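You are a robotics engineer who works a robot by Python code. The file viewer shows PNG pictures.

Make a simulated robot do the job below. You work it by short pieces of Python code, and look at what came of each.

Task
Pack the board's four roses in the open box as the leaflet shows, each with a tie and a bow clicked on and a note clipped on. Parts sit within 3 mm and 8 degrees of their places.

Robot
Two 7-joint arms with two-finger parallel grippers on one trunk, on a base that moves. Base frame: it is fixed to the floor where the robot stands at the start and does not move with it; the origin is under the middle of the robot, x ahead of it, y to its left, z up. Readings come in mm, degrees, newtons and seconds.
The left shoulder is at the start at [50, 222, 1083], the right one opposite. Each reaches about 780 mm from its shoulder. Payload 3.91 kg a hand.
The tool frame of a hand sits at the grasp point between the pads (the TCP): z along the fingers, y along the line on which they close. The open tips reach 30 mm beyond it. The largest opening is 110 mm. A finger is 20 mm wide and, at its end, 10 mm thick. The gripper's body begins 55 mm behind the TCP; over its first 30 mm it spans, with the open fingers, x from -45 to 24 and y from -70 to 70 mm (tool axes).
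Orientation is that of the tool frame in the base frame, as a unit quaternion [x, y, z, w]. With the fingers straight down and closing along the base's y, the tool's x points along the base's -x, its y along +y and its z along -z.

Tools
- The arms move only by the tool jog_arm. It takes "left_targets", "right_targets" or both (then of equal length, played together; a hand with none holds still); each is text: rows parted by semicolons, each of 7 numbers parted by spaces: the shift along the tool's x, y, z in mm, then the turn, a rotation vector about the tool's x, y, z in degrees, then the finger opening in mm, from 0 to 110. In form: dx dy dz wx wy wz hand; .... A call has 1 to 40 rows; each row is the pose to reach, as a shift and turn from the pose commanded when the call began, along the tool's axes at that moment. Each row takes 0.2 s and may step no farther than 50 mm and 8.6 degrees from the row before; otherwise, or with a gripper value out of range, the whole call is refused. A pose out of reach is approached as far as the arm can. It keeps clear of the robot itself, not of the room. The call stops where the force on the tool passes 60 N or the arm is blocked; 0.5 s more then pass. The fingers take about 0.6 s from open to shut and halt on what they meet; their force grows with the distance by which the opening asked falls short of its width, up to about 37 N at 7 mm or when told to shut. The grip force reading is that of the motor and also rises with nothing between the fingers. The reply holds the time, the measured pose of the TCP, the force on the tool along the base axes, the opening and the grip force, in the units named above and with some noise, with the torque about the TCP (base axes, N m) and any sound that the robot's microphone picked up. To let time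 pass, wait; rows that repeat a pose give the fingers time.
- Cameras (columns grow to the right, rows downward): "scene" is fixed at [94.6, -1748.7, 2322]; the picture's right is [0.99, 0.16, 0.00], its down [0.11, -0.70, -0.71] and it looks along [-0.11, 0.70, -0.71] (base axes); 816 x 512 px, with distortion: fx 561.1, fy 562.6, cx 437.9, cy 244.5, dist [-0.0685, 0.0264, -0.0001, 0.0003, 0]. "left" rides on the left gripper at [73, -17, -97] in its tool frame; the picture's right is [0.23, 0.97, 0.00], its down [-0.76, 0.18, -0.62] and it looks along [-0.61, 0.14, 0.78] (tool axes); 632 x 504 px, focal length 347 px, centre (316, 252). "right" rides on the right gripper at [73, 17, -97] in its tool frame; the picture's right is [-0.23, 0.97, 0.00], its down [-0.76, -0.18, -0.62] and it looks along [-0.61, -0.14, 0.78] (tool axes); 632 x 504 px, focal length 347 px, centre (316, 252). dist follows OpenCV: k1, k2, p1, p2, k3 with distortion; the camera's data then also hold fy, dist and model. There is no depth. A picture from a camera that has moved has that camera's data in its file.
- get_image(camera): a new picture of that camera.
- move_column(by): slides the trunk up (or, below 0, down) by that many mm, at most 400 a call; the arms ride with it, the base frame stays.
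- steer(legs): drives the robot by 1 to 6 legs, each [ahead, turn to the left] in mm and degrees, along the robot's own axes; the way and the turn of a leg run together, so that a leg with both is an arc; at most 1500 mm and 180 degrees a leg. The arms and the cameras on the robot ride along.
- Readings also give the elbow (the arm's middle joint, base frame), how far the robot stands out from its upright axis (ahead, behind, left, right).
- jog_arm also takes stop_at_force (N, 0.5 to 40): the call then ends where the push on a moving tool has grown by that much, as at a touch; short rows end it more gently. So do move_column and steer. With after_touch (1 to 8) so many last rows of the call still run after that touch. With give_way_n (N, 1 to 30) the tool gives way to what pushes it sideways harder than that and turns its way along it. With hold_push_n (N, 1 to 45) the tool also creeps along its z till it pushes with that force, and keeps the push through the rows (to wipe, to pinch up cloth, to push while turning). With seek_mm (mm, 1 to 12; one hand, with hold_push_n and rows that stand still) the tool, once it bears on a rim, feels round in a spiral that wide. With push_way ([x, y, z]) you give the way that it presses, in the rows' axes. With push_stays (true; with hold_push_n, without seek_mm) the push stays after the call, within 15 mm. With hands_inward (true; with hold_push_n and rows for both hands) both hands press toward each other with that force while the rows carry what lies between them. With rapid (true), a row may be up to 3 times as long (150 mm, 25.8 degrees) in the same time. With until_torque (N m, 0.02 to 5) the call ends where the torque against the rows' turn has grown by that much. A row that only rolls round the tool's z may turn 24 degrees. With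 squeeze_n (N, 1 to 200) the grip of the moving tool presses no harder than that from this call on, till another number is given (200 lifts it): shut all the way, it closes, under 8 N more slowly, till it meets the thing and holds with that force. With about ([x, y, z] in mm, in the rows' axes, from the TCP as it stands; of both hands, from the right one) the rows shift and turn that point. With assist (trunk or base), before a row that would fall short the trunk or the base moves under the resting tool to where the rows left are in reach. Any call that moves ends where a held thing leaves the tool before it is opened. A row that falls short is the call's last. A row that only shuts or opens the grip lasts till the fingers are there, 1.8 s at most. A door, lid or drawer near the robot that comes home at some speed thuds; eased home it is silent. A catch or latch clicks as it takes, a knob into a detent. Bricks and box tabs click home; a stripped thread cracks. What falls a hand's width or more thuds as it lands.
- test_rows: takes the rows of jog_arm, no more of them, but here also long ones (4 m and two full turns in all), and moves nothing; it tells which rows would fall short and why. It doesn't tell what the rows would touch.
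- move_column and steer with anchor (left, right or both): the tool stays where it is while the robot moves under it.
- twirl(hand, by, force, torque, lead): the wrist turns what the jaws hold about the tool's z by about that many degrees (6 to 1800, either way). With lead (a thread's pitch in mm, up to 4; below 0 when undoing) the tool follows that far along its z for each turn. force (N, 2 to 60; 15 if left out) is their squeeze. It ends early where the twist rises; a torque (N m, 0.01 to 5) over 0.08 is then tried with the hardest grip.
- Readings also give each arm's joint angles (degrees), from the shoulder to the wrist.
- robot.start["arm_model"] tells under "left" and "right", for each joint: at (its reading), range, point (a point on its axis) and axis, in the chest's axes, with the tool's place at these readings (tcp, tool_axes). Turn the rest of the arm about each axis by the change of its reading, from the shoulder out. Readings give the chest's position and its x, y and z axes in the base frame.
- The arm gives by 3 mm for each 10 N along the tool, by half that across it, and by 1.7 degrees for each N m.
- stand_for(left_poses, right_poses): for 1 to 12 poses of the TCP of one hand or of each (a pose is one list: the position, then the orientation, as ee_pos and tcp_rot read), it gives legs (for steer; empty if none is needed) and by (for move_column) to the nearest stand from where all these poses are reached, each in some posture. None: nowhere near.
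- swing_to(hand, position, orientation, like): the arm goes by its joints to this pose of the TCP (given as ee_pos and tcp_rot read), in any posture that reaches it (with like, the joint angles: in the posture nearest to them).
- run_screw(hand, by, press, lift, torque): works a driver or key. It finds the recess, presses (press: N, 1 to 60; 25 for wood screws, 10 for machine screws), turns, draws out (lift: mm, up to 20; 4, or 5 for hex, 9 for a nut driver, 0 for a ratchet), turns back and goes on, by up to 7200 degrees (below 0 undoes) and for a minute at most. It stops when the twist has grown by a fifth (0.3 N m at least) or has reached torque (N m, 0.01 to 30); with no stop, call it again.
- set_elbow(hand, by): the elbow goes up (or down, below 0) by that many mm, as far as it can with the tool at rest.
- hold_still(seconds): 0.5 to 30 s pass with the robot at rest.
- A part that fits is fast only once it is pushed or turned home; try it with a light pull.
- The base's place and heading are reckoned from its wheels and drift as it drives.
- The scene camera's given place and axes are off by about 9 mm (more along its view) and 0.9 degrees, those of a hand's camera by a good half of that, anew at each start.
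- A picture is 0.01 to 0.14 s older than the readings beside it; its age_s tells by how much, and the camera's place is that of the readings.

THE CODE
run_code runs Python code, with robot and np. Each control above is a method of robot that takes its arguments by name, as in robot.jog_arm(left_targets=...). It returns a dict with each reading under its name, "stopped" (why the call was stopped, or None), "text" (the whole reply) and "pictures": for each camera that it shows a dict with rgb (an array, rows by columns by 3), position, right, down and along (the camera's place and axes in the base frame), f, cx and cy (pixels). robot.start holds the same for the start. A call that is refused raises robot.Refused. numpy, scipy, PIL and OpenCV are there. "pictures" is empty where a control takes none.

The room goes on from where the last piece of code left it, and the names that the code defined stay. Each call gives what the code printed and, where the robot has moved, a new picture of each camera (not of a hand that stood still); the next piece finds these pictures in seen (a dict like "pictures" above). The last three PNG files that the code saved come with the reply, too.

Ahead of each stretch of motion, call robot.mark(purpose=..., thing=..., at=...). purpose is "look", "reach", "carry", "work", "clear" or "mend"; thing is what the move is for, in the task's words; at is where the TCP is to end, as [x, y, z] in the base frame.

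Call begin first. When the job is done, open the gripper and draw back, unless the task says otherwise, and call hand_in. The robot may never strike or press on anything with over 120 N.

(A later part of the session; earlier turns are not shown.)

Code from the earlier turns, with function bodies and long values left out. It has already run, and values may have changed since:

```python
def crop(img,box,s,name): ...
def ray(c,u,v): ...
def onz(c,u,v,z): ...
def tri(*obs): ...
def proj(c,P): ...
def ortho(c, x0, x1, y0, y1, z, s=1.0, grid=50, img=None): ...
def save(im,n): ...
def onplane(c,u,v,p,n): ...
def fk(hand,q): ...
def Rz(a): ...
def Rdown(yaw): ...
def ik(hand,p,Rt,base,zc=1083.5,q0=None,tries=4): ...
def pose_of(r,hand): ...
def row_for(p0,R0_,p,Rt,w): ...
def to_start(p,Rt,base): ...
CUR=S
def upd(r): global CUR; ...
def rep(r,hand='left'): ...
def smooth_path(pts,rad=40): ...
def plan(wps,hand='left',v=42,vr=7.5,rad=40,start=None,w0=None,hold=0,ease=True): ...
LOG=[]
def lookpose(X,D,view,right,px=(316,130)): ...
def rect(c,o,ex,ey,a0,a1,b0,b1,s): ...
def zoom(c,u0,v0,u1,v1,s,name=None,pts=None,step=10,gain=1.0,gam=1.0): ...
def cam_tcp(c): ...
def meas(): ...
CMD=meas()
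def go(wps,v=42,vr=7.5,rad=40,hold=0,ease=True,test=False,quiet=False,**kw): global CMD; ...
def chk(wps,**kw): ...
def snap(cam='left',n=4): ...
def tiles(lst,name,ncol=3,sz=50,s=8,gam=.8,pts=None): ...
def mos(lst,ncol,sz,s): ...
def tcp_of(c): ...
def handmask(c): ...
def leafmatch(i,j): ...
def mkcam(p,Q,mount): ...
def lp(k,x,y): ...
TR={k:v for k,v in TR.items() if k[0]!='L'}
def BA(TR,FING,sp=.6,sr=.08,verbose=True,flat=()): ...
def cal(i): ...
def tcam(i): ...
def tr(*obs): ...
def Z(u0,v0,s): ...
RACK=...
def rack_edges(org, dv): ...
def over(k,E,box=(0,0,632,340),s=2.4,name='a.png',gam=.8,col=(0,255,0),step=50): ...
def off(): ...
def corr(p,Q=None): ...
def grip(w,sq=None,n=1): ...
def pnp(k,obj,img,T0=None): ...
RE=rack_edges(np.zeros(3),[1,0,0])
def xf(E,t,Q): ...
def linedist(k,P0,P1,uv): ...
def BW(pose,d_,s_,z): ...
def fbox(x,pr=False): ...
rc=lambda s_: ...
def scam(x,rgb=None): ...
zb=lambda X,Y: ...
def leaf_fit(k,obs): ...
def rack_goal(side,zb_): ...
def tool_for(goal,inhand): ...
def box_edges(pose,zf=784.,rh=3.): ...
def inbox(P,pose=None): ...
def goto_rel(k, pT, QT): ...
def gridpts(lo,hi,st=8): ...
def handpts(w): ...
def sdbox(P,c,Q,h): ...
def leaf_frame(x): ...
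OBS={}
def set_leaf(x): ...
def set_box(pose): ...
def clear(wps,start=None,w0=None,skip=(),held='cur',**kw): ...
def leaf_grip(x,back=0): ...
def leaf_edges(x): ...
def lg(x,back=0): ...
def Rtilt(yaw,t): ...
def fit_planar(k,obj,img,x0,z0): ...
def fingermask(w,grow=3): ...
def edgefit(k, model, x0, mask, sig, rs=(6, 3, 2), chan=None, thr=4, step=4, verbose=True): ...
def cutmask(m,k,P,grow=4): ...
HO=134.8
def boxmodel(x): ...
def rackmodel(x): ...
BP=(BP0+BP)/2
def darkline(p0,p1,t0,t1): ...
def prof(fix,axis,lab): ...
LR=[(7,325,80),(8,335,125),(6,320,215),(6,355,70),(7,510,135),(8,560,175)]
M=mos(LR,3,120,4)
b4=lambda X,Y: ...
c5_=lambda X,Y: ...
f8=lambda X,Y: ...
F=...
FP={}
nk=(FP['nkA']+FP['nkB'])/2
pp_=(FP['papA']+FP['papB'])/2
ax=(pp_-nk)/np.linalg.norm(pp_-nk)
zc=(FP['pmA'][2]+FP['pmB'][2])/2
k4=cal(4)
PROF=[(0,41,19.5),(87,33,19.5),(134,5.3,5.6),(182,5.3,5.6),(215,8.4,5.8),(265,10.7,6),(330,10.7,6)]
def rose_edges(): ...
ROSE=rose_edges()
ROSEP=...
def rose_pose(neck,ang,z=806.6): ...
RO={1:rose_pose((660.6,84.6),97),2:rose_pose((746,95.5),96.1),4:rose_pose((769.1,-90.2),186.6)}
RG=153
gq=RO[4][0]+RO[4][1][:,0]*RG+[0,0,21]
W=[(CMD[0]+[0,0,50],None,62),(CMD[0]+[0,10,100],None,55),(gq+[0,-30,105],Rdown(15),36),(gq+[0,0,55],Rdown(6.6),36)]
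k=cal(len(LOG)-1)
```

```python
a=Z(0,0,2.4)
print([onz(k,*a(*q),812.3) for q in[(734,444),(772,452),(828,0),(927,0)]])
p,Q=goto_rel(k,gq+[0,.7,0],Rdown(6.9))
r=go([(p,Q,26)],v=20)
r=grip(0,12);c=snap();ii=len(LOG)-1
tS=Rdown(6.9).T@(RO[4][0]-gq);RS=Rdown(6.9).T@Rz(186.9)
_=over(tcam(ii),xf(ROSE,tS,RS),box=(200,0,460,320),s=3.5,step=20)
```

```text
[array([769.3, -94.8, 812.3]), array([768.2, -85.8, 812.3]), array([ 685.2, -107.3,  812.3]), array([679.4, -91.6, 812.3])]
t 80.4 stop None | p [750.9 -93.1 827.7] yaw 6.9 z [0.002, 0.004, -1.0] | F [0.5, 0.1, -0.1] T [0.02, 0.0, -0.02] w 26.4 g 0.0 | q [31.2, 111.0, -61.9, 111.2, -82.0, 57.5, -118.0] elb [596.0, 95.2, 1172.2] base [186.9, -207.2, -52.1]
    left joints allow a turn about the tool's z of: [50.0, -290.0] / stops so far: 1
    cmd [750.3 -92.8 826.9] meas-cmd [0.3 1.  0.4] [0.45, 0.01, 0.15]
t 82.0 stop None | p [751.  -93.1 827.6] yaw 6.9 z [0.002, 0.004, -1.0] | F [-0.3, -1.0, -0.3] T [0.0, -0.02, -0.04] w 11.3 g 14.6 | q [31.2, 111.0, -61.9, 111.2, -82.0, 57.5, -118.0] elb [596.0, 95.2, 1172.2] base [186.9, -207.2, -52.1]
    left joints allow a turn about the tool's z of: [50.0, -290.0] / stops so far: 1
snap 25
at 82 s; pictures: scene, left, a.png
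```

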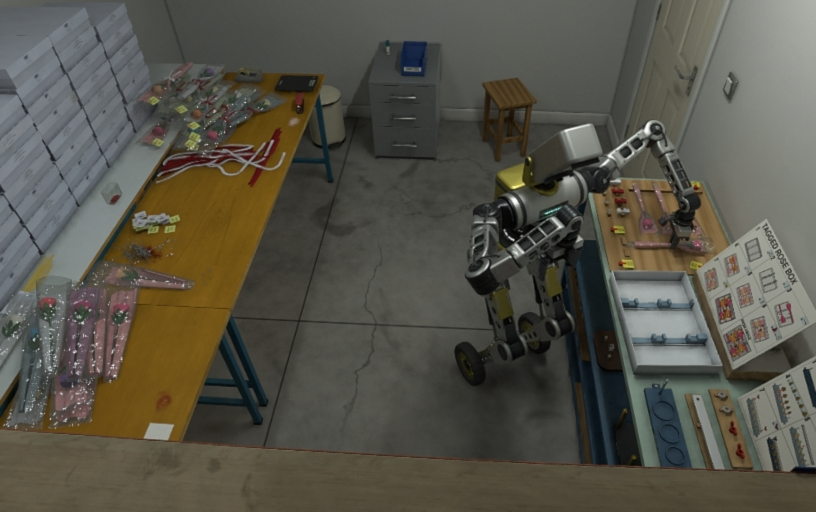

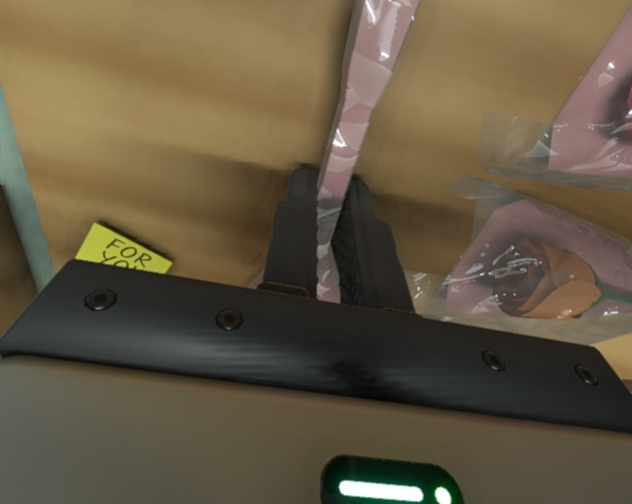

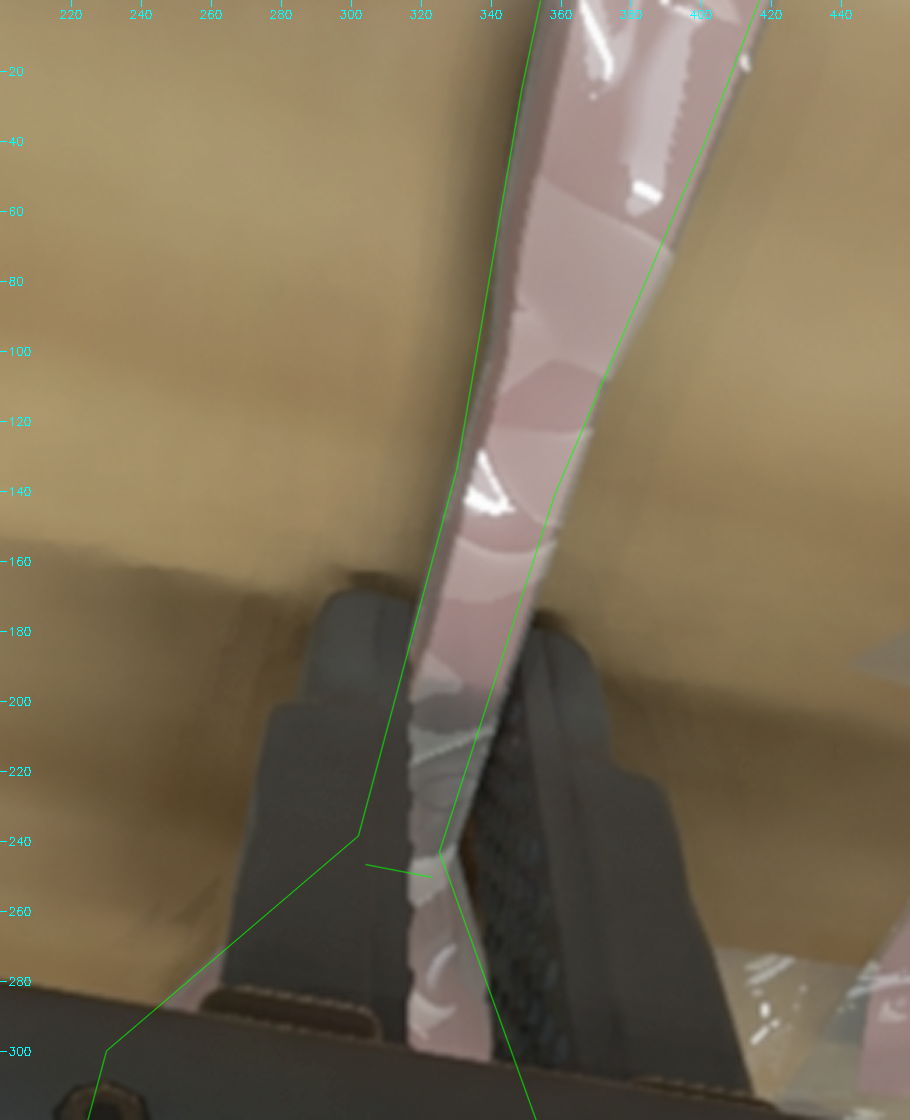

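```python
def rose_goal(d_,hs,z=808.3,pose=None):
    pose=BP if pose is None else pose
    return BW(pose,d_,145*hs,z),Rz(pose[2]-90*hs)
tS=tS+[0,-tS[1],0];HELD=ROSEP@RS.T+tS
pT,QT=tool_for(rose_goal(87,1),(tS,RS));print(pT)
W=[(CMD[0]+[0,0,50],None,None),(CMD[0]+[-5,-5,95],None,None),([725,-230,930],Rdown(85),None),(pT+[-5,30,95],QT,None),(pT+[0,0,48],QT,None)]
assert clear(W,skip=('rose4','table','rose1','rose2','rose3'),rad=50)>12
robot.mark(purpose='carry',thing='pink rose',at=pT.tolist())
r=go(W,rad=50,v=36,test=True);c=snap();ii=len(LOG)-1;k=cal(ii);del OBS['rose4']
def racks_edges(pose):
    global BP
    o_=BP;BP=pose;E=xf(RE,*rack_goal(1,782.5))+xf(RE,*rack_goal(-1,782.5));BP=o_;return E
_=over(k,box_edges(BP)[8:12]+racks_edges(BP)+xf(xf(ROSE,tS,RS),k['tcp'],k['Rt']))
```

```text
[ 751.1 -465.9  829.3]
clearance {'load-box right': (19.9, 1.0), 'load-box far': (20.1, 1.0), 'load-racks': (21.8, 1.0), 'hand-box far': (31.8, 1.0), 'hand-racks': (32.3, 1.0)}
t 87.0 stop None | p [ 752.2 -465.1  877.1] yaw 98.3 z [0.002, -0.001, -1.0] | F [0.1, -0.2, -0.4] T [-0.03, 0.0, 0.02] w 11.3 g 14.1 | q [72.3, 38.3, -62.6, 69.0, -109.1, 99.6, -3.9] elb [672.3, -193.6, 1025.7] base [186.9, -207.2, -52.1]
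    left joints allow a turn about the tool's z of: [170.0, -180.0] / stops so far: 1
    cmd [ 751.1 -465.9  877.3] meas-cmd [ 0.7  1.4 -1.2] [-0.06, -0.06, -0.07]
snap 26
at 87 s; pictures: scene, left, a.png
```

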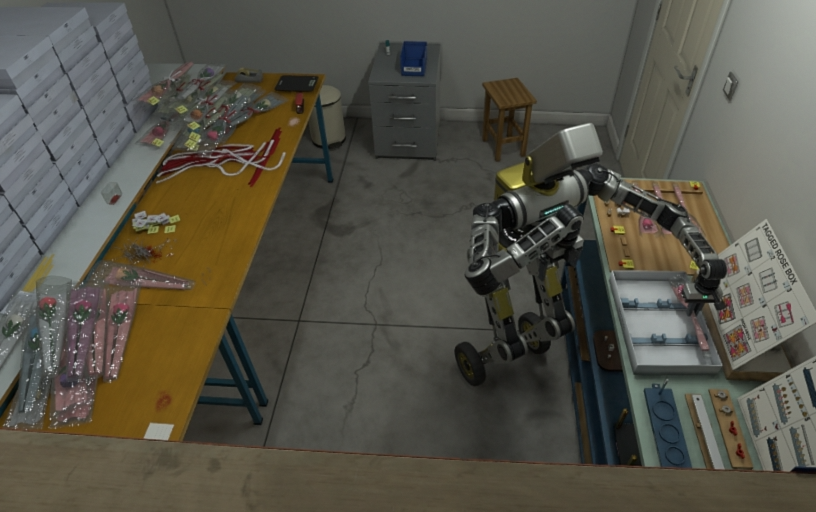

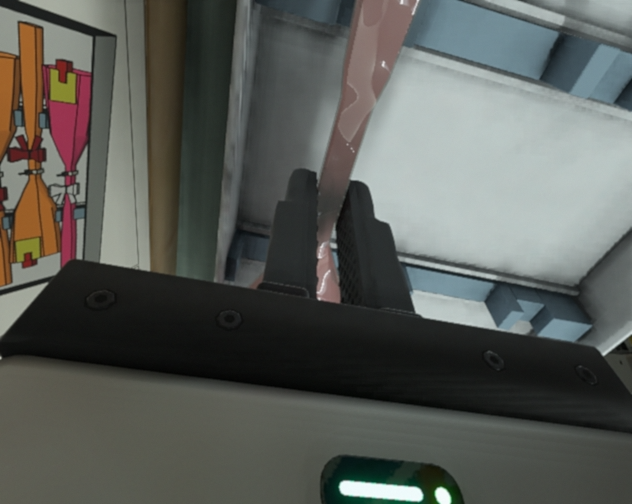

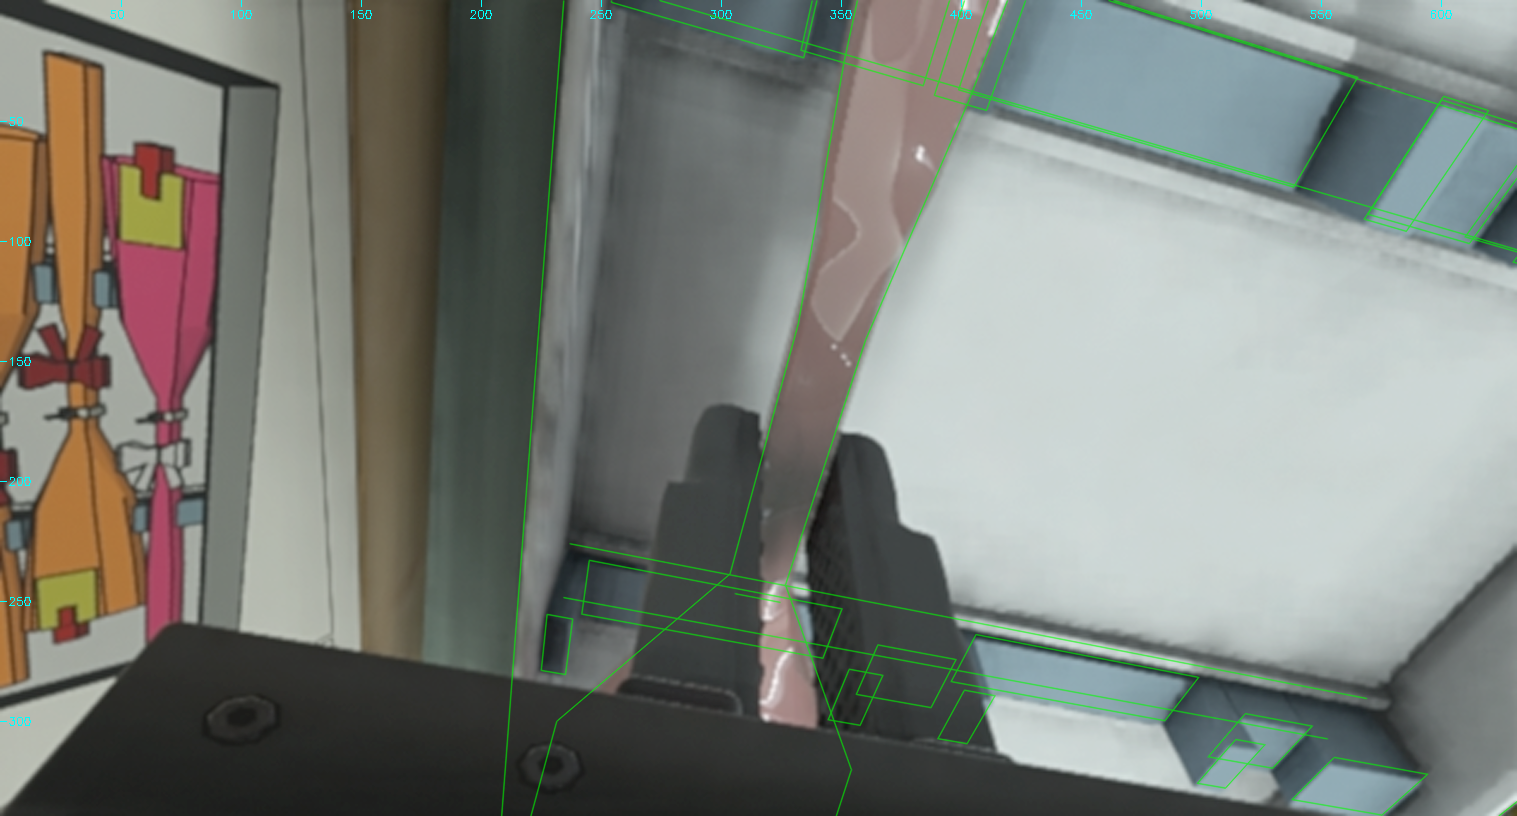

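```python
PLACED=[]
def scene_model(x):
    pose=x[:3];dz=x[3];zr=833.5+dz;ex=Rz(pose[2])[:,0];ey=Rz(pose[2])[:,1]
    E=[(BW(pose,HO,-195,zr),BW(pose,HO,195,zr),ex),(BW(pose,-HO,-195,zr),BW(pose,-HO,195,zr),-ex)]
    for sd in(1,-1):
        W=lambda s_,w,h:BW(pose,sd*(s_-130.75),sd*75.06+w,782.7+h+dz)
        for s0,s1,h in RACK:
            if h==32:E+=[(W(s0+1,10,h),W(s1-1,10,h),None),(W(s0+1,-10,h),W(s1-1,-10,h),None),(W(s0,-8,h),W(s0,8,h),None),(W(s1,-8,h),W(s1,8,h),None)]
    return E
def rose_mask(m,k,t,Q,grow=3):
    for r0,r1 in((0,88),(82,136),(130,200),(190,331)):
        m=cutmask(m,k,ROSEP[(ROSEP[:,0]>=r0)&(ROSEP[:,0]<=r1)]@Q.T+t,grow)
    return m
def fit_box(ii,held=None,show=True):
    k=cal(ii);m=fingermask(LOG[ii]['w'])
    if held is not None:m=rose_mask(m,k,k['tcp']+k['Rt']@held[0],k['Rt']@held[1])
    for t,Q in PLACED:m=rose_mask(m,k,t,Q)
    x=edgefit(k,scene_model,[*BP,0],m,np.array([2,2,.5,1.]),rs=(4,3,2),step=2.5)
    return x
xb=fit_box(ii,(tS,RS))
def place_rose(d_,hs,xb):
    global PLACED
    p,Q=goto_rel(k,*tool_for(rose_goal(d_,hs,808.3+xb[3],xb[:3]),(tS,RS)));print(p-CMD[0])
    r=go([([p[0],p[1],CMD[0][2]-8],Q,None),(p+[0,0,5],Q,None)],v=5,rad=2,stop_at_force=2.5,quiet=True)
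    if not r['stopped']: r=go([(p+[0,0,-3],None,None)],v=2,stop_at_force=2,ease=False)
    else: rep(r)
    c=snap();k_=cal(len(LOG)-1);print([inbox(k_['tcp']+k_['Rt']@(tS+RS@[s_,0,0])) for s_ in(0,330)])
    x=fit_box(len(LOG)-1,(tS,RS));print([inbox(k_['tcp']+k_['Rt']@(tS+RS@[s_,0,0]),x[:3]) for s_ in(0,330)])
    _=over(k_,box_edges(x[:3])[8:12]+racks_edges(x[:3])+xf(xf(ROSE,tS,RS),k_['tcp'],k_['Rt']),s=2)
place_rose(87,1,xb)
```

```text
edgefit [663.18, -469.39, 8.01, 0.06] n {0: 51, 1: 6, 3: 11, 4: 4, 5: 5, 7: 3, 8: 3, 9: 5, 22: 6, 25: 2, 26: 1, 30: 3, 31: 3, 32: 6, 33: 5} med px 0.3
[ -1.3  -0.7 -46.7]
    cmd [ 749.8 -466.6  835.6] meas-cmd [ 1.3 -0.1  0.6] [0.33, -0.05, 0.19]
t 90.7 stop stopped in row 4 (left hand): the force on the tool changed by as much as was asked; the commanded pose now lies on the row's line, as far along as the tool got | p [ 750.4 -466.3  833.2] yaw 98.3 z [-0.0, 0.006, -1.0] | F [0.4, 0.2, 0.5] T [-0.09, 0.02, 0.0] w 11.3 g 14.4 | q [68.5, 37.4, -64.0, 67.2, -110.6, 94.8, -4.5] elb [666.3, -189.5, 1008.4] base [186.9, -207.2, -52.1]
    left joints allow a turn about the tool's z of: [170.0, -180.0] / stops so far: 1 / stopped in row 4 (left hand): the force on the tool changed by as much as was asked; the commanded pose now lies on the row's line, as far along as the tool got
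    cmd [ 749.8 -466.6  827.6] meas-cmd [0.8 1.2 5.4] [0.24, -0.04, 0.23]
snap 27
[array([ 86.4, 145.7, 812.6]), array([  86.7, -184.3,  811.2])]
edgefit [663.14, -469.3, 8.22, -0.09] n {0: 35, 22: 6, 26: 3, 28: 5, 29: 6} med px 0.11
[array([ 86.6, 144.5, 812.6]), array([  87.6, -185.5,  811.2])]
at 91 s; pictures: scene, left, a.png
```

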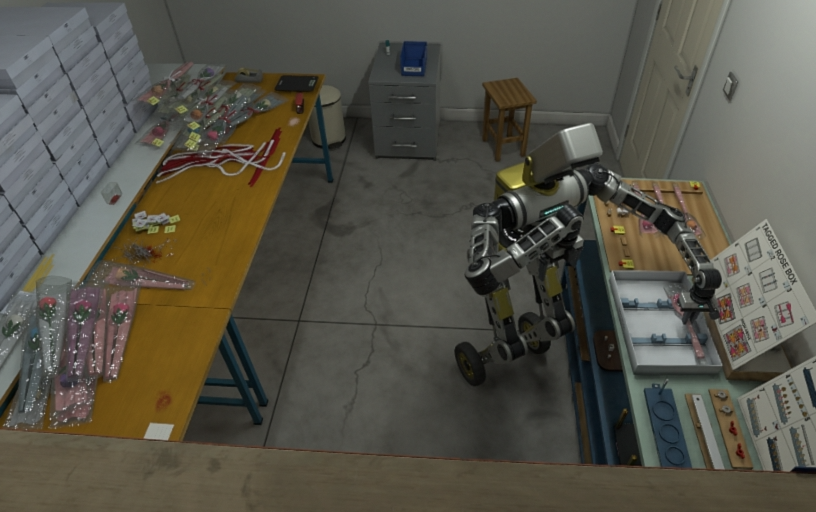

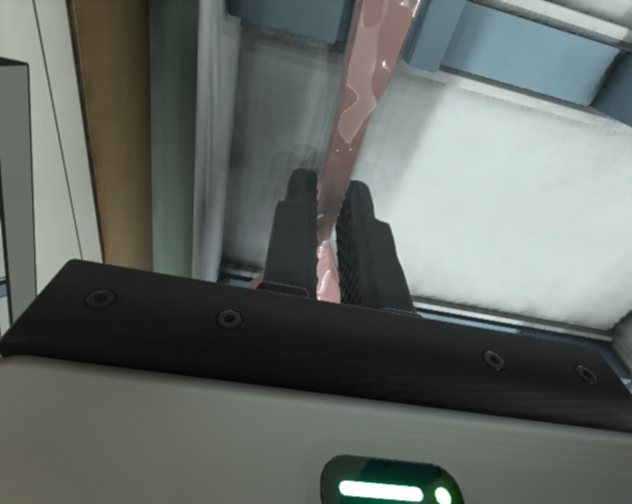

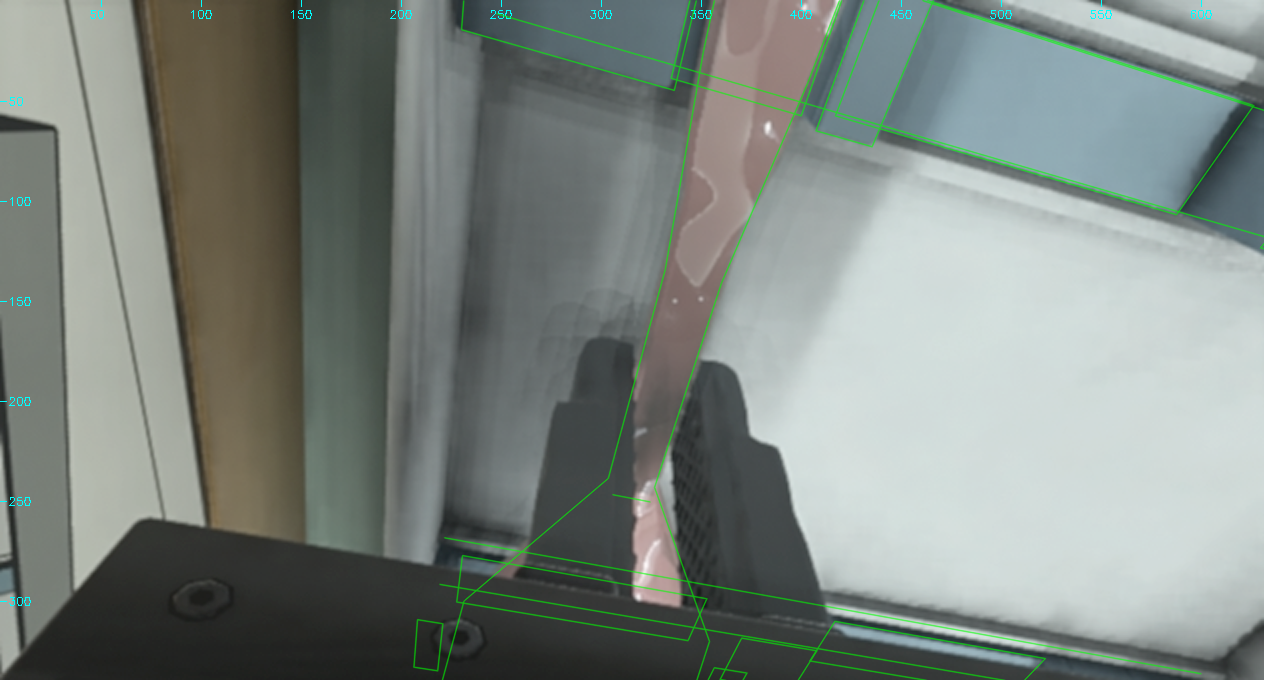

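```python
def obs_rose(nm,t,Q):OBS[nm]=(t+Q[:,0]*67,Q,np.array([68,42,21.]))
def release_rose(d_,hs):
    global HELD
    robot.mark(purpose='clear',thing='rose',at=(CMD[0]+[0,0,60]).tolist())
    r=grip(28);HELD=None;PLACED.append(rose_goal(d_,hs,810.5));obs_rose('placed%d'%len(PLACED),*PLACED[-1])
release_rose(87,1)
gq=RO[1][0]+RO[1][1][:,0]*RG+[0,0,21];print(gq)
robot.mark(purpose='reach',thing='second pink rose',at=gq.tolist())
W=[(CMD[0]+[0,0,50],None,28),(CMD[0]+[-8,15,100],None,32),([690,-150,935],Rdown(97),36),(gq+[5,-40,100],Rdown(97),36),(gq+[0,0,55],Rdown(97),36)]
assert clear(W,skip=('racks','table','placed1'),rad=50)>12
r=go(W,rad=50,test=True);c=snap();k=cal(len(LOG)-1)
_=over(k,xf(ROSE,*RO[1]))
```

```text
t 91.3 stop None | p [ 750.5 -466.1  833. ] yaw 98.3 z [-0.0, 0.006, -1.0] | F [0.2, 0.3, 0.0] T [-0.01, 0.01, 0.03] w 28.2 g 0.1 | q [68.5, 37.5, -64.0, 67.2, -110.6, 94.8, -4.5] elb [669.8, -189.8, 1010.5] base [186.9, -207.2, -52.1]
    left joints allow a turn about the tool's z of: [170.0, -180.0] / stops so far: 1
[658.3 103.5 827.6]
clearance {'hand-box far': (13.2, 0.02), 'hand-rose1': (25.8, 1.0), 'hand-rose2': (30.2, 1.0)}
t 95.5 stop None | p [660.  102.9 883.8] yaw 96.7 z [0.004, -0.001, -1.0] | F [-0.2, 0.6, 0.1] T [0.02, -0.02, -0.03] w 35.2 g 0.0 | q [68.9, 146.7, -93.8, 116.8, -80.5, 68.1, -63.4] elb [400.3, 175.9, 1175.6] base [186.9, -207.2, -52.1]
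    left joints allow a turn about the tool's z of: [110.0, -350.0] / stops so far: 1
    cmd [658.3 103.5 882.6] meas-cmd [2.1 0.2 0.6] [-0.17, -0.26, -0.27]
snap 28
at 96 s; pictures: scene, left, a.png
```

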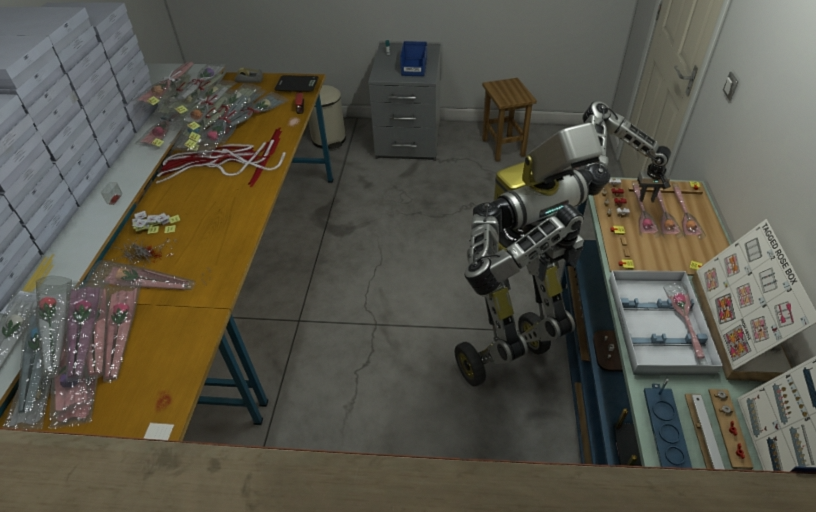

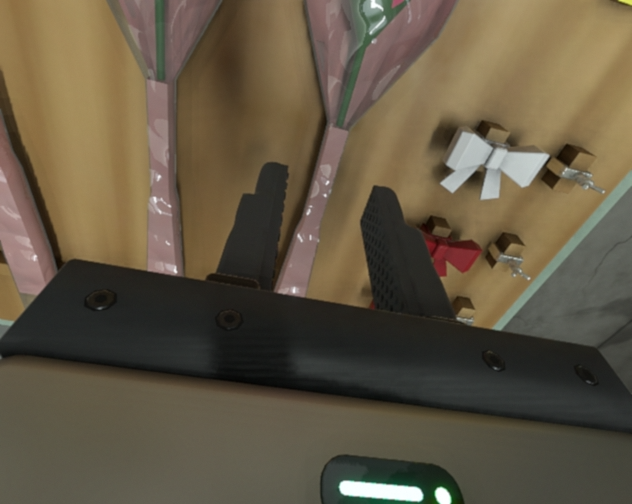

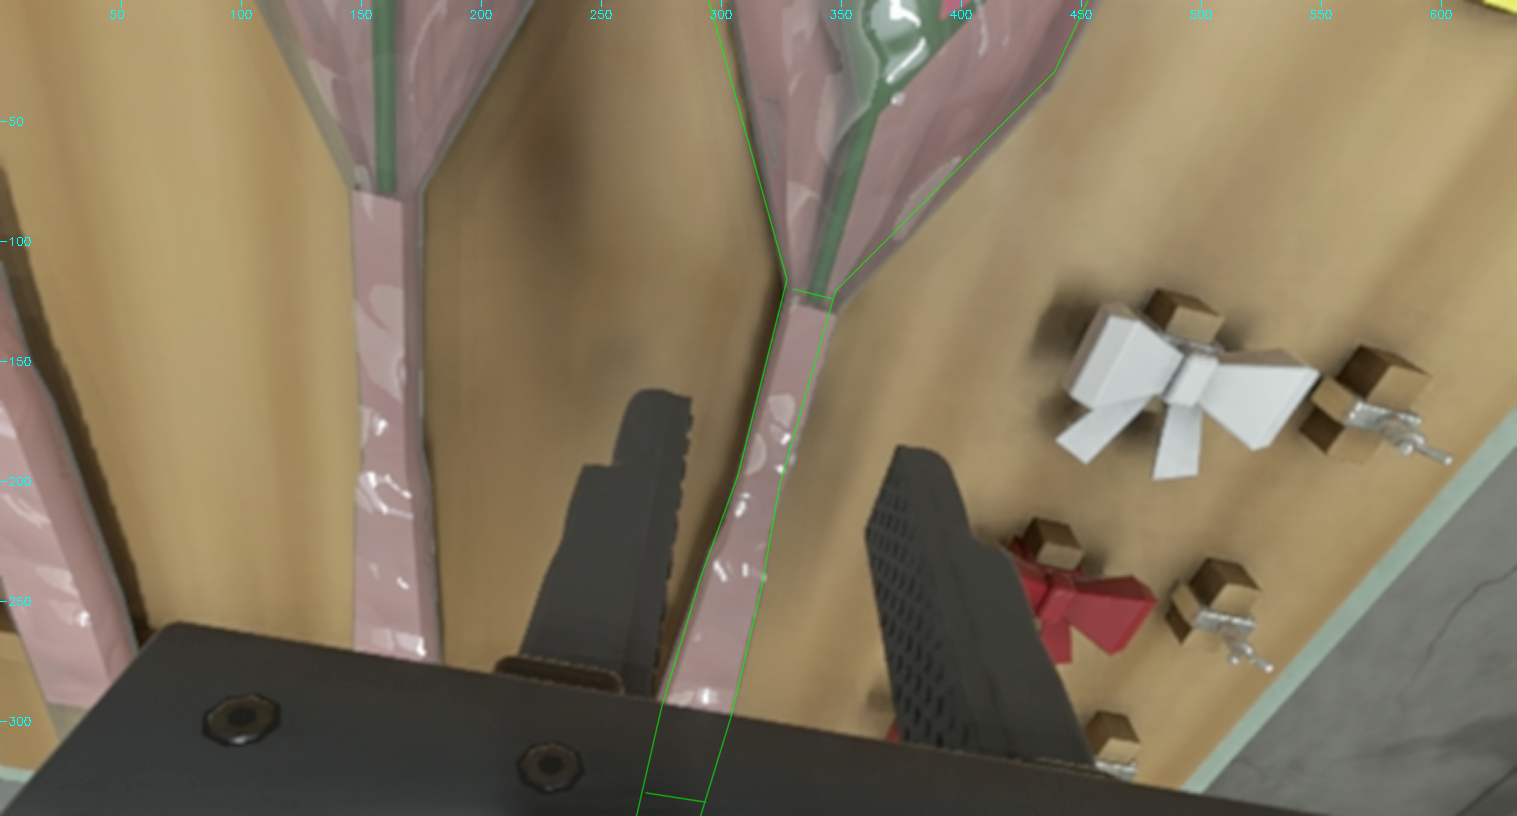

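```python
n1=np.mean([onz(k,*a(*q),812.3) for q in[(793,302),(836,315)]],0);t1=np.mean([onz(k,*a(*q),812.3) for q in[(664,703),(731,713)]],0)
n2=np.mean([onz(k,*a(*q),812.3) for q in[(354,191),(402,198)]],0);t2=np.mean([onz(k,*a(*q),812.3) for q in[(355,650),(424,660)]],0)
ang=lambda u,v:np.degrees(np.arctan2(v[1]-u[1],v[0]-u[0]))
print(n1,ang(n1,t1),n2,ang(n2,t2))
save(zoom(LOG[28],420,100,632,330,6,step=20,gam=.9),'b.png')
RO[1]=rose_pose(n1,ang(n1,t1));gq=RO[1][0]+RO[1][1][:,0]*RG+[0,0,21]
def pick_rose(k,gq,yaw,ro):
    global tS,RS,HELD
    p,Q=goto_rel(k,gq,Rdown(yaw))
    r=go([(p+[0,0,30],Q,30),(p,Q,26)],v=20,rad=10,test=True)
    r=grip(0,12);c=snap();ii=len(LOG)-1
    tS=Rdown(yaw).T@(ro[0]-gq);RS=Rdown(yaw).T@ro[1];HELD=ROSEP@RS.T+tS
    _=over(tcam(ii),xf(ROSE,tS,RS),box=(200,0,460,320),s=3,step=20)
pick_rose(k,gq,ang(n1,t1),RO[1])
```

```text
[659.   87.2 812.3] 96.09883911257408 [746.2  96.3 812.3] 95.98240979993311
t 97.1 stop None | p [656.7 104.8 827. ] yaw 96.3 z [-0.002, 0.004, -1.0] | F [0.5, -0.1, -0.2] T [-0.03, -0.04, 0.02] w 28.1 g 0.0 | q [70.7, 142.4, -104.5, 115.3, -86.8, 60.1, -61.6] elb [417.7, 180.5, 1163.3] base [186.9, -207.2, -52.1]
    left joints allow a turn about the tool's z of: [110.0, -350.0] / stops so far: 1
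    cmd [654.9 105.9 827. ] meas-cmd [ 1.5  0.1 -0.3] [-0.04, -0.07, -0.04]
t 98.7 stop None | p [656.7 104.9 827. ] yaw 96.3 z [-0.002, 0.004, -1.0] | F [0.7, 0.5, 0.6] T [0.0, -0.01, -0.02] w 11.6 g 14.9 | q [70.7, 142.4, -104.5, 115.3, -86.8, 60.1, -61.6] elb [417.7, 180.5, 1163.3] base [186.9, -207.2, -52.1]
    left joints allow a turn about the tool's z of: [110.0, -350.0] / stops so far: 1
snap 29
at 99 s; pictures: scene, left, b.png, a.png
```

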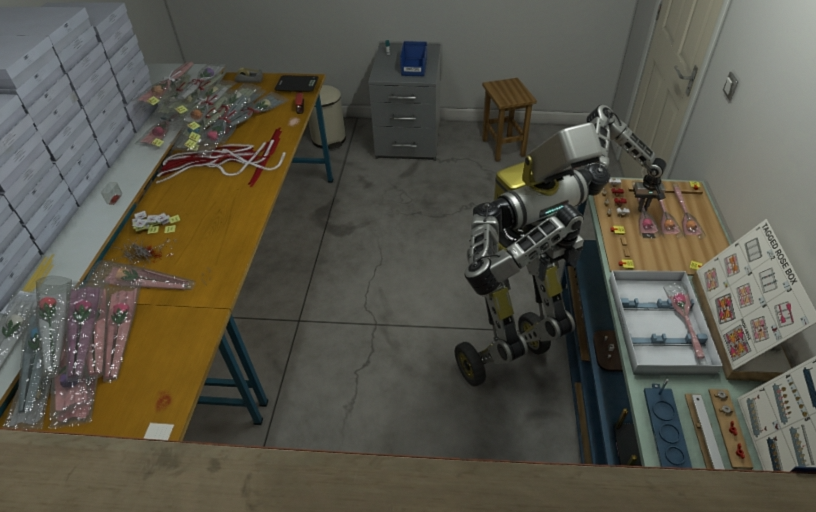

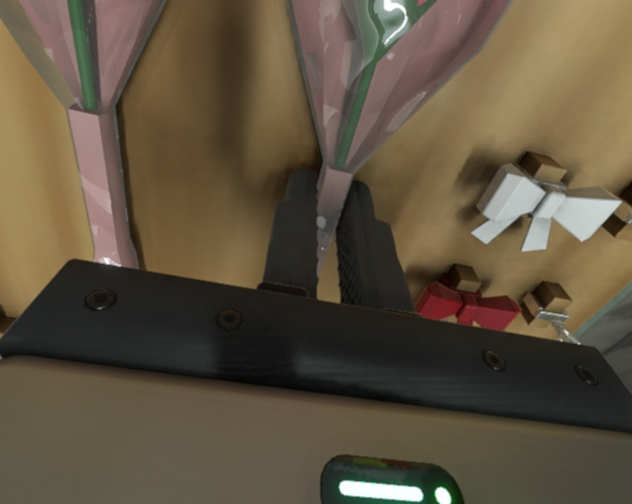

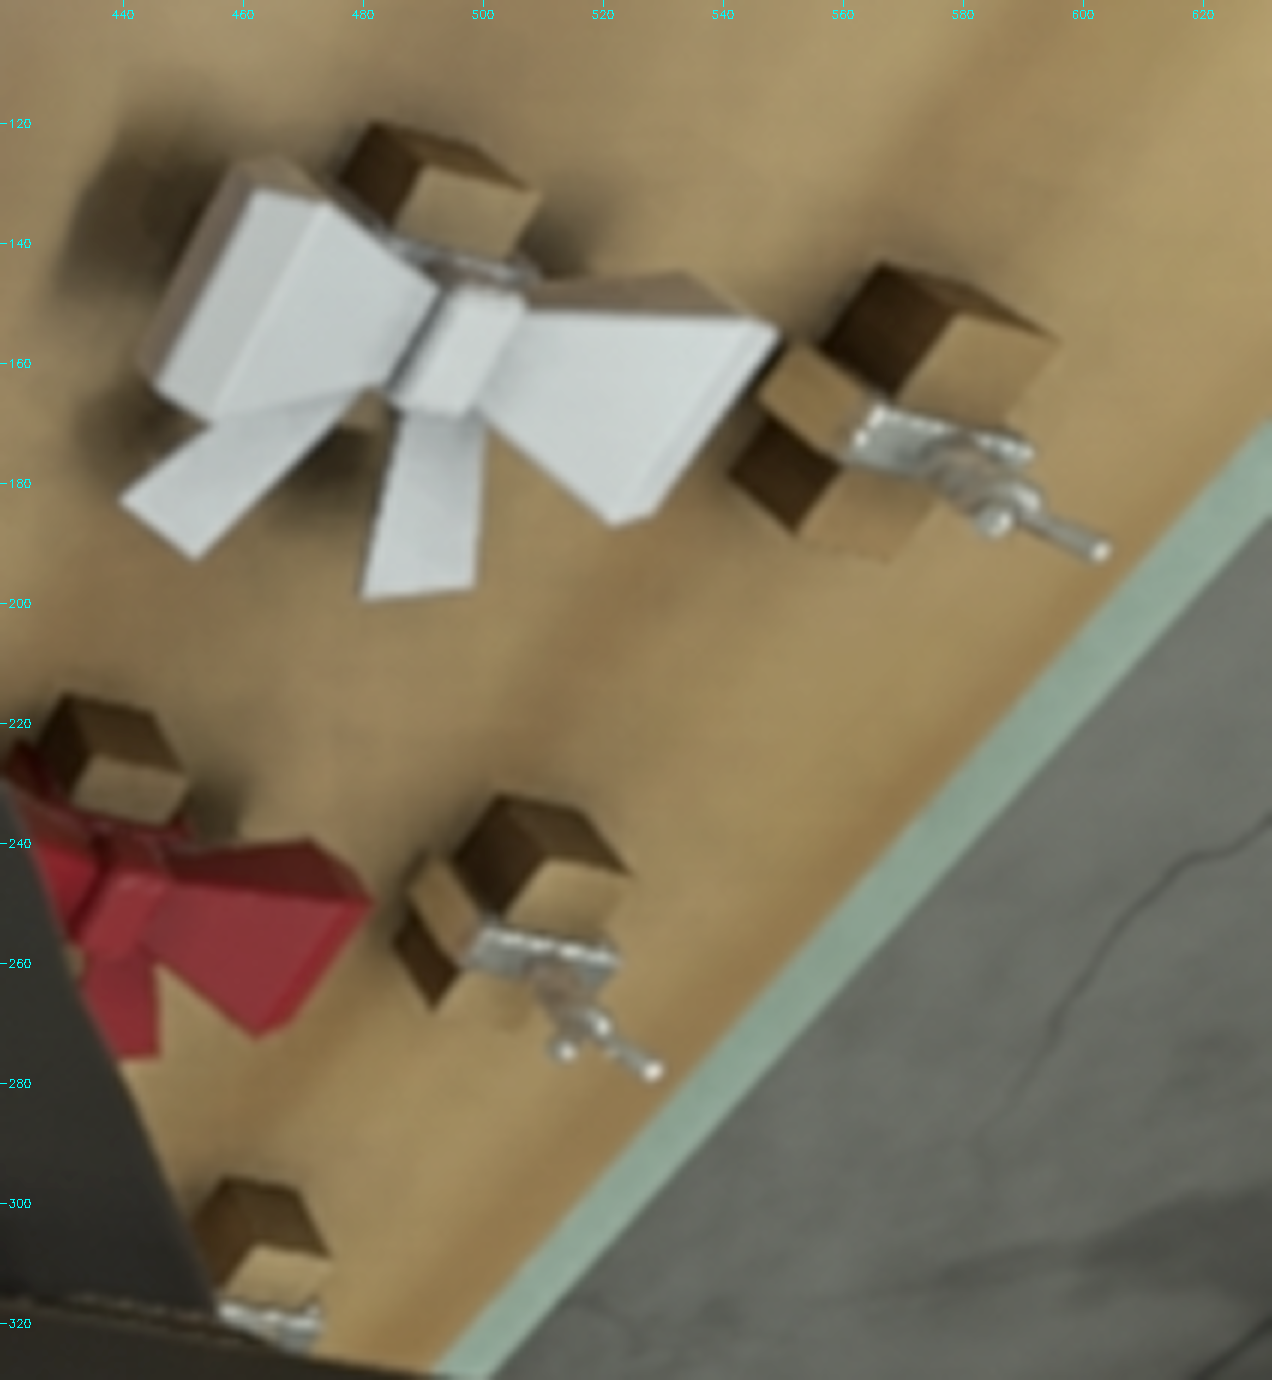

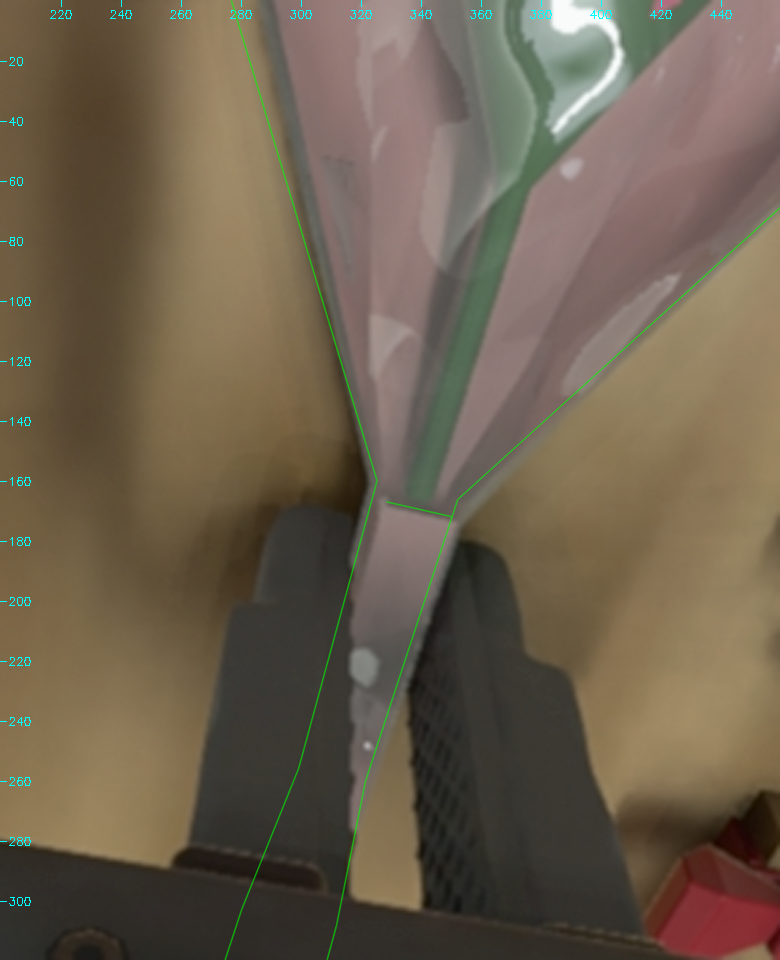

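```python
k28=cal(28);k29=cal(29);a=Z(0,0,2.4);b=Z(200,0,3)
def inrose(P,ro):return ro[1].T@(P-ro[0])
RO[2]=rose_pose(n2,96.05)
for z_ in(806.6,810):
    print(z_,'rose2',[inrose(onz(k28,*a(*q),z_),RO[2]) for q in[(257,1),(352,187),(533,1),(427,187)]])
    print('  rose1',[inrose(onz(k28,*a(*q),z_),RO[1]) for q in[(731,1),(785,280),(1101,1),(1052,92),(843,303)]])
    print('  rose1 held',[inrose(onz(k29,*b(*q),z_),RO[1]) for q in[(267,1),(370,480),(779,217),(466,520)]])
save(zoom(LOG[29],0,0,632,340,2,step=50),'a.png')
```

```text
806.6 rose2 [array([108.6, -21.9,   0. ]), array([135.6,  -7. ,   0. ]), array([96.7, 25.2,  0. ]), array([131.9,   7.4,   0. ])]
  rose1 [array([ 88. , -28.7,   0. ]), array([131.6,  -6.9,   0. ]), array([72.1, 34.1,  0. ]), array([86.7, 32. ,  0. ]), array([133.1,   6.4,   0. ])]
  rose1 held [array([ 89.4, -27.4,   0. ]), array([133.9,  -5.7,   0. ]), array([94.7, 29.3,  0. ]), array([136.2,   7.6,   0. ])]
810 rose2 [array([108.1, -20.3,   3.4]), array([134.6,  -5.7,   3.4]), array([96.4, 25.9,  3.4]), array([131. ,   8.4,   3.4])]
  rose1 [array([ 87.9, -28.6,   3.4]), array([130.6,  -7.3,   3.4]), array([72.3, 33. ,  3.4]), array([86.6, 30.9,  3.4]), array([132.1,   5.8,   3.4])]
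  rose1 held [array([ 89.2, -27.2,   3.4]), array([132.4,  -6.1,   3.4]), array([94.4, 27.9,  3.4]), array([134.7,   6.8,   3.4])]
at 99 s; pictures: a.png
```

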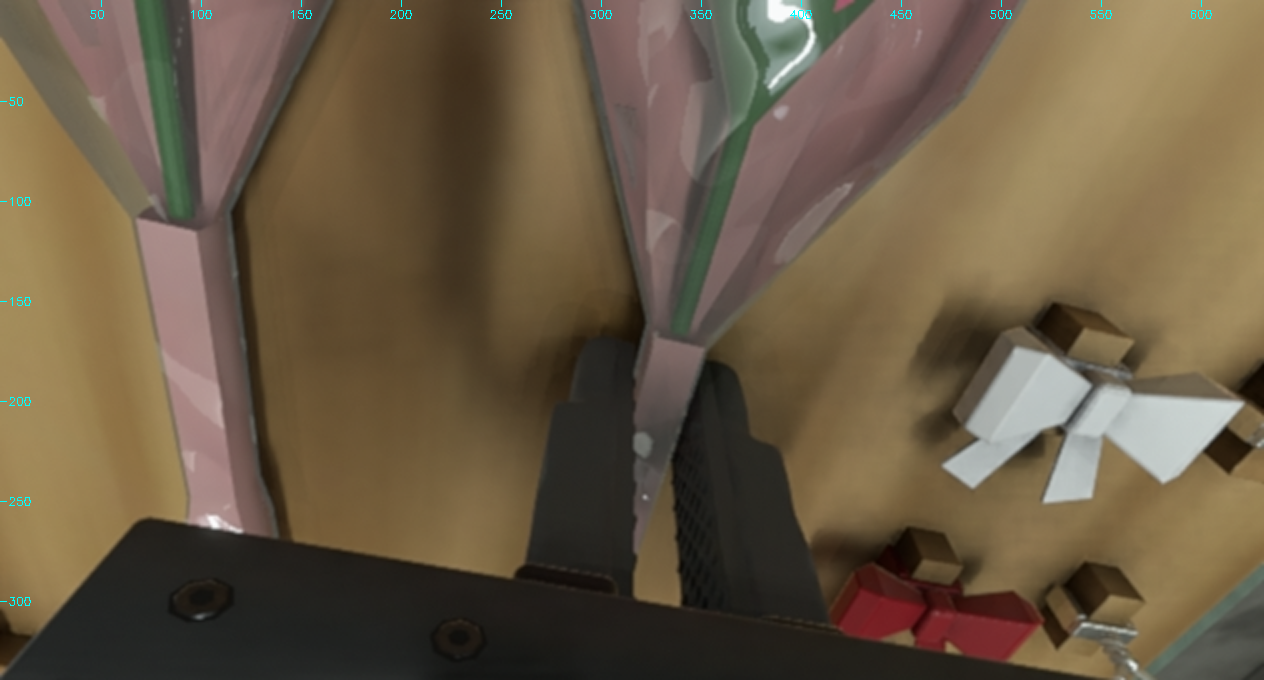

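```python
def carry_rose(d_,hs,mids,nm,thing):
    global ii,k,xb
    pT,QT=tool_for(rose_goal(d_,hs,810),(tS,RS));print(pT)
    W=[(CMD[0]+[0,0,45],None,None),(CMD[0]+[0,-5,90],None,None)]+mids(pT,QT)+[(pT+[0,25,92],QT,None),(pT+[0,0,50],QT,None)]
    ob=OBS.pop(nm)
    assert clear(W,skip=('table','rose1','rose2','rose3'),rad=50)>8
    robot.mark(purpose='carry',thing=thing,at=pT.tolist())
    r=go(W,rad=50,v=38,test=True);c=snap();ii=len(LOG)-1;k=cal(ii)
    xb=fit_box(ii,(tS,RS))
    E=box_edges(xb[:3])[8:12]+racks_edges(xb[:3])+xf(xf(ROSE,tS,RS),k['tcp'],k['Rt'])
    for t,Q in PLACED:E+=xf(ROSE,*rose_goal(round(inbox(t)[0]),np.sign(inbox(t)[1]),810.5,xb[:3]))
    _=over(k,E)
carry_rose(-87,-1,lambda pT,QT:[([690,-130,925],QT,None)],'rose1','second pink rose')
```

```text
[ 576.6 -475.3  831. ]
clearance {'load-box near': (22.0, 1.0), 'load-box left': (23.2, 1.0), 'load-racks': (25.5, 1.0), 'hand-box near': (34.5, 1.0)}
Traceback (most recent call last):
  File "code59", line 14, in <module>
    carry_rose(-87,-1,lambda pT,QT:[([690,-130,925],QT,None)],'rose1','second pink rose')
    ~~~~~~~~~~^^^^^^^^^^^^^^^^^^^^^^^^^^^^^^^^^^^^^^^^^^^^^^^^^^^^^^^^^^^^^^^^^^^^^^^^^^^
  File "code59", line 9, in carry_rose
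    r=go(W,rad=50,v=38,test=True);c=snap();ii=len(LOG)-1;k=cal(ii)
  File "code15", line 17, in go
    if 'every row is in reach' not in t: raise RuntimeError(t)
                                         ^^^^^^^^^^^^^^^^^^^^^
RuntimeError: left hand would fall short: row 3, 4, 5, 20, 21 (row 3: joint 2 at its end (1 is at the shoulder); short by 9.0 mm and 0.0 degrees; another posture of the arm reaches the last pose; with assist the robot looks for a place from which the rows are in reach)
at 99 s; pictures: scene
```

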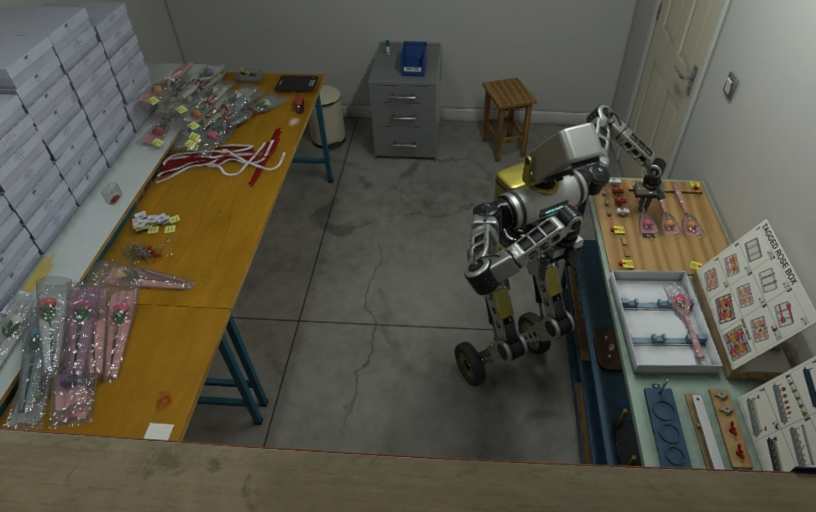

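```python
pT,QT=tool_for(rose_goal(-87,-1,810),(tS,RS))
W=[(CMD[0]+[0,0,45],None,None),(CMD[0]+[25,-45,85],None,None),([700,-130,925],QT,None),(pT+[0,25,92],QT,None),(pT+[0,0,50],QT,None)]
chk(W,rad=50,v=38)
chk(W+[(pT,QT,None)],rad=50,v=38)
W2=W[:3]+[([660,-400,920],QT,None),(pT+[0,0,80],QT,None),(pT+[0,0,50],QT,None)]
chk(W2+[(pT,QT,None)],rad=50,v=38)
print(ik('left',pT+[0,0,50],QT,CUR['robot x, y, heading'],1089))
```

```text
20 every row is in reach
22 every row is in reach
22 every row is in reach
(np.float64(0.0004932796069768847), array([ 86. ,  37.5, -88.1,  99.5, -93.2,  90. ,  32.3]))
at 99 s; pictures: scene
```

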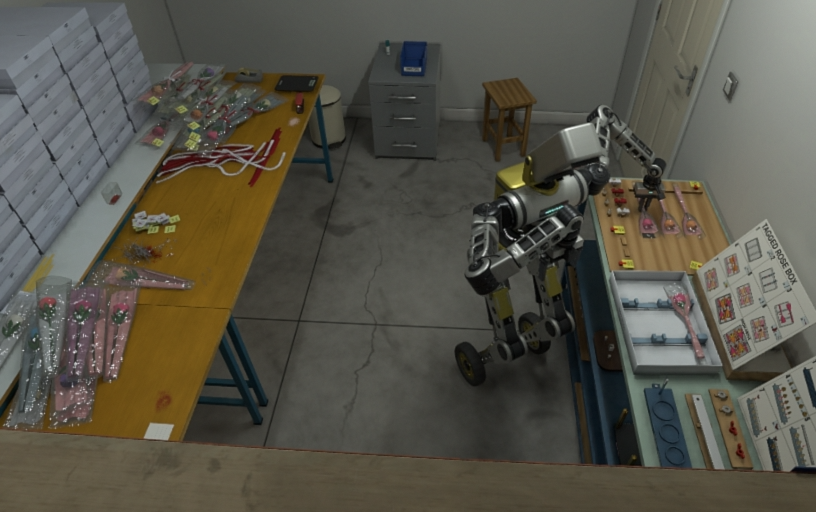

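```python
def carry_rose(W,thing,pT):
    global ii,k,xb
    assert clear(W,skip=('table','rose1','rose2','rose3'),rad=50)>8
    robot.mark(purpose='carry',thing=thing,at=pT.tolist())
    r=go(W,rad=50,v=38,test=True);c=snap();ii=len(LOG)-1;k=cal(ii)
    xb=fit_box(ii,(tS,RS))
    E=box_edges(xb[:3])[8:12]+racks_edges(xb[:3])+xf(xf(ROSE,tS,RS),k['tcp'],k['Rt'])
    for t,Q in PLACED:E+=xf(ROSE,*rose_goal(round(inbox(t)[0]),np.sign(inbox(t)[1]),810.5,xb[:3]))
    _=over(k,E)
W[0]=(CMD[0]+[0,0,50],None,None)
carry_rose(W,'second pink rose',pT)
```

```text
clearance {'load-box near': (22.0, 1.0), 'load-box left': (23.2, 1.0), 'load-racks': (25.5, 1.0), 'hand-box near': (34.5, 1.0)}
t 103.4 stop None | p [ 575.6 -475.5  881.6] yaw 97.9 z [-0.003, -0.0, -1.0] | F [0.4, -0.3, -0.2] T [0.04, -0.01, -0.01] w 11.6 g 15.0 | q [76.4, 36.2, -75.4, 99.4, -99.7, 98.0, 31.0] elb [671.8, -205.6, 1037.4] base [186.9, -207.2, -52.1]
    left joints allow a turn about the tool's z of: [200.0, -140.0] / stops so far: 1
    cmd [ 576.6 -475.3  881. ] meas-cmd [-0.6  0.5  0.5] [-0.09, 0.14, -0.49]
snap 30
edgefit [664.07, -470.78, 8.08, 1.82] n {1: 33, 2: 2, 10: 3, 12: 4, 13: 5, 15: 1, 16: 6} med px 0.1
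at 103 s; pictures: scene, left, a.png
```

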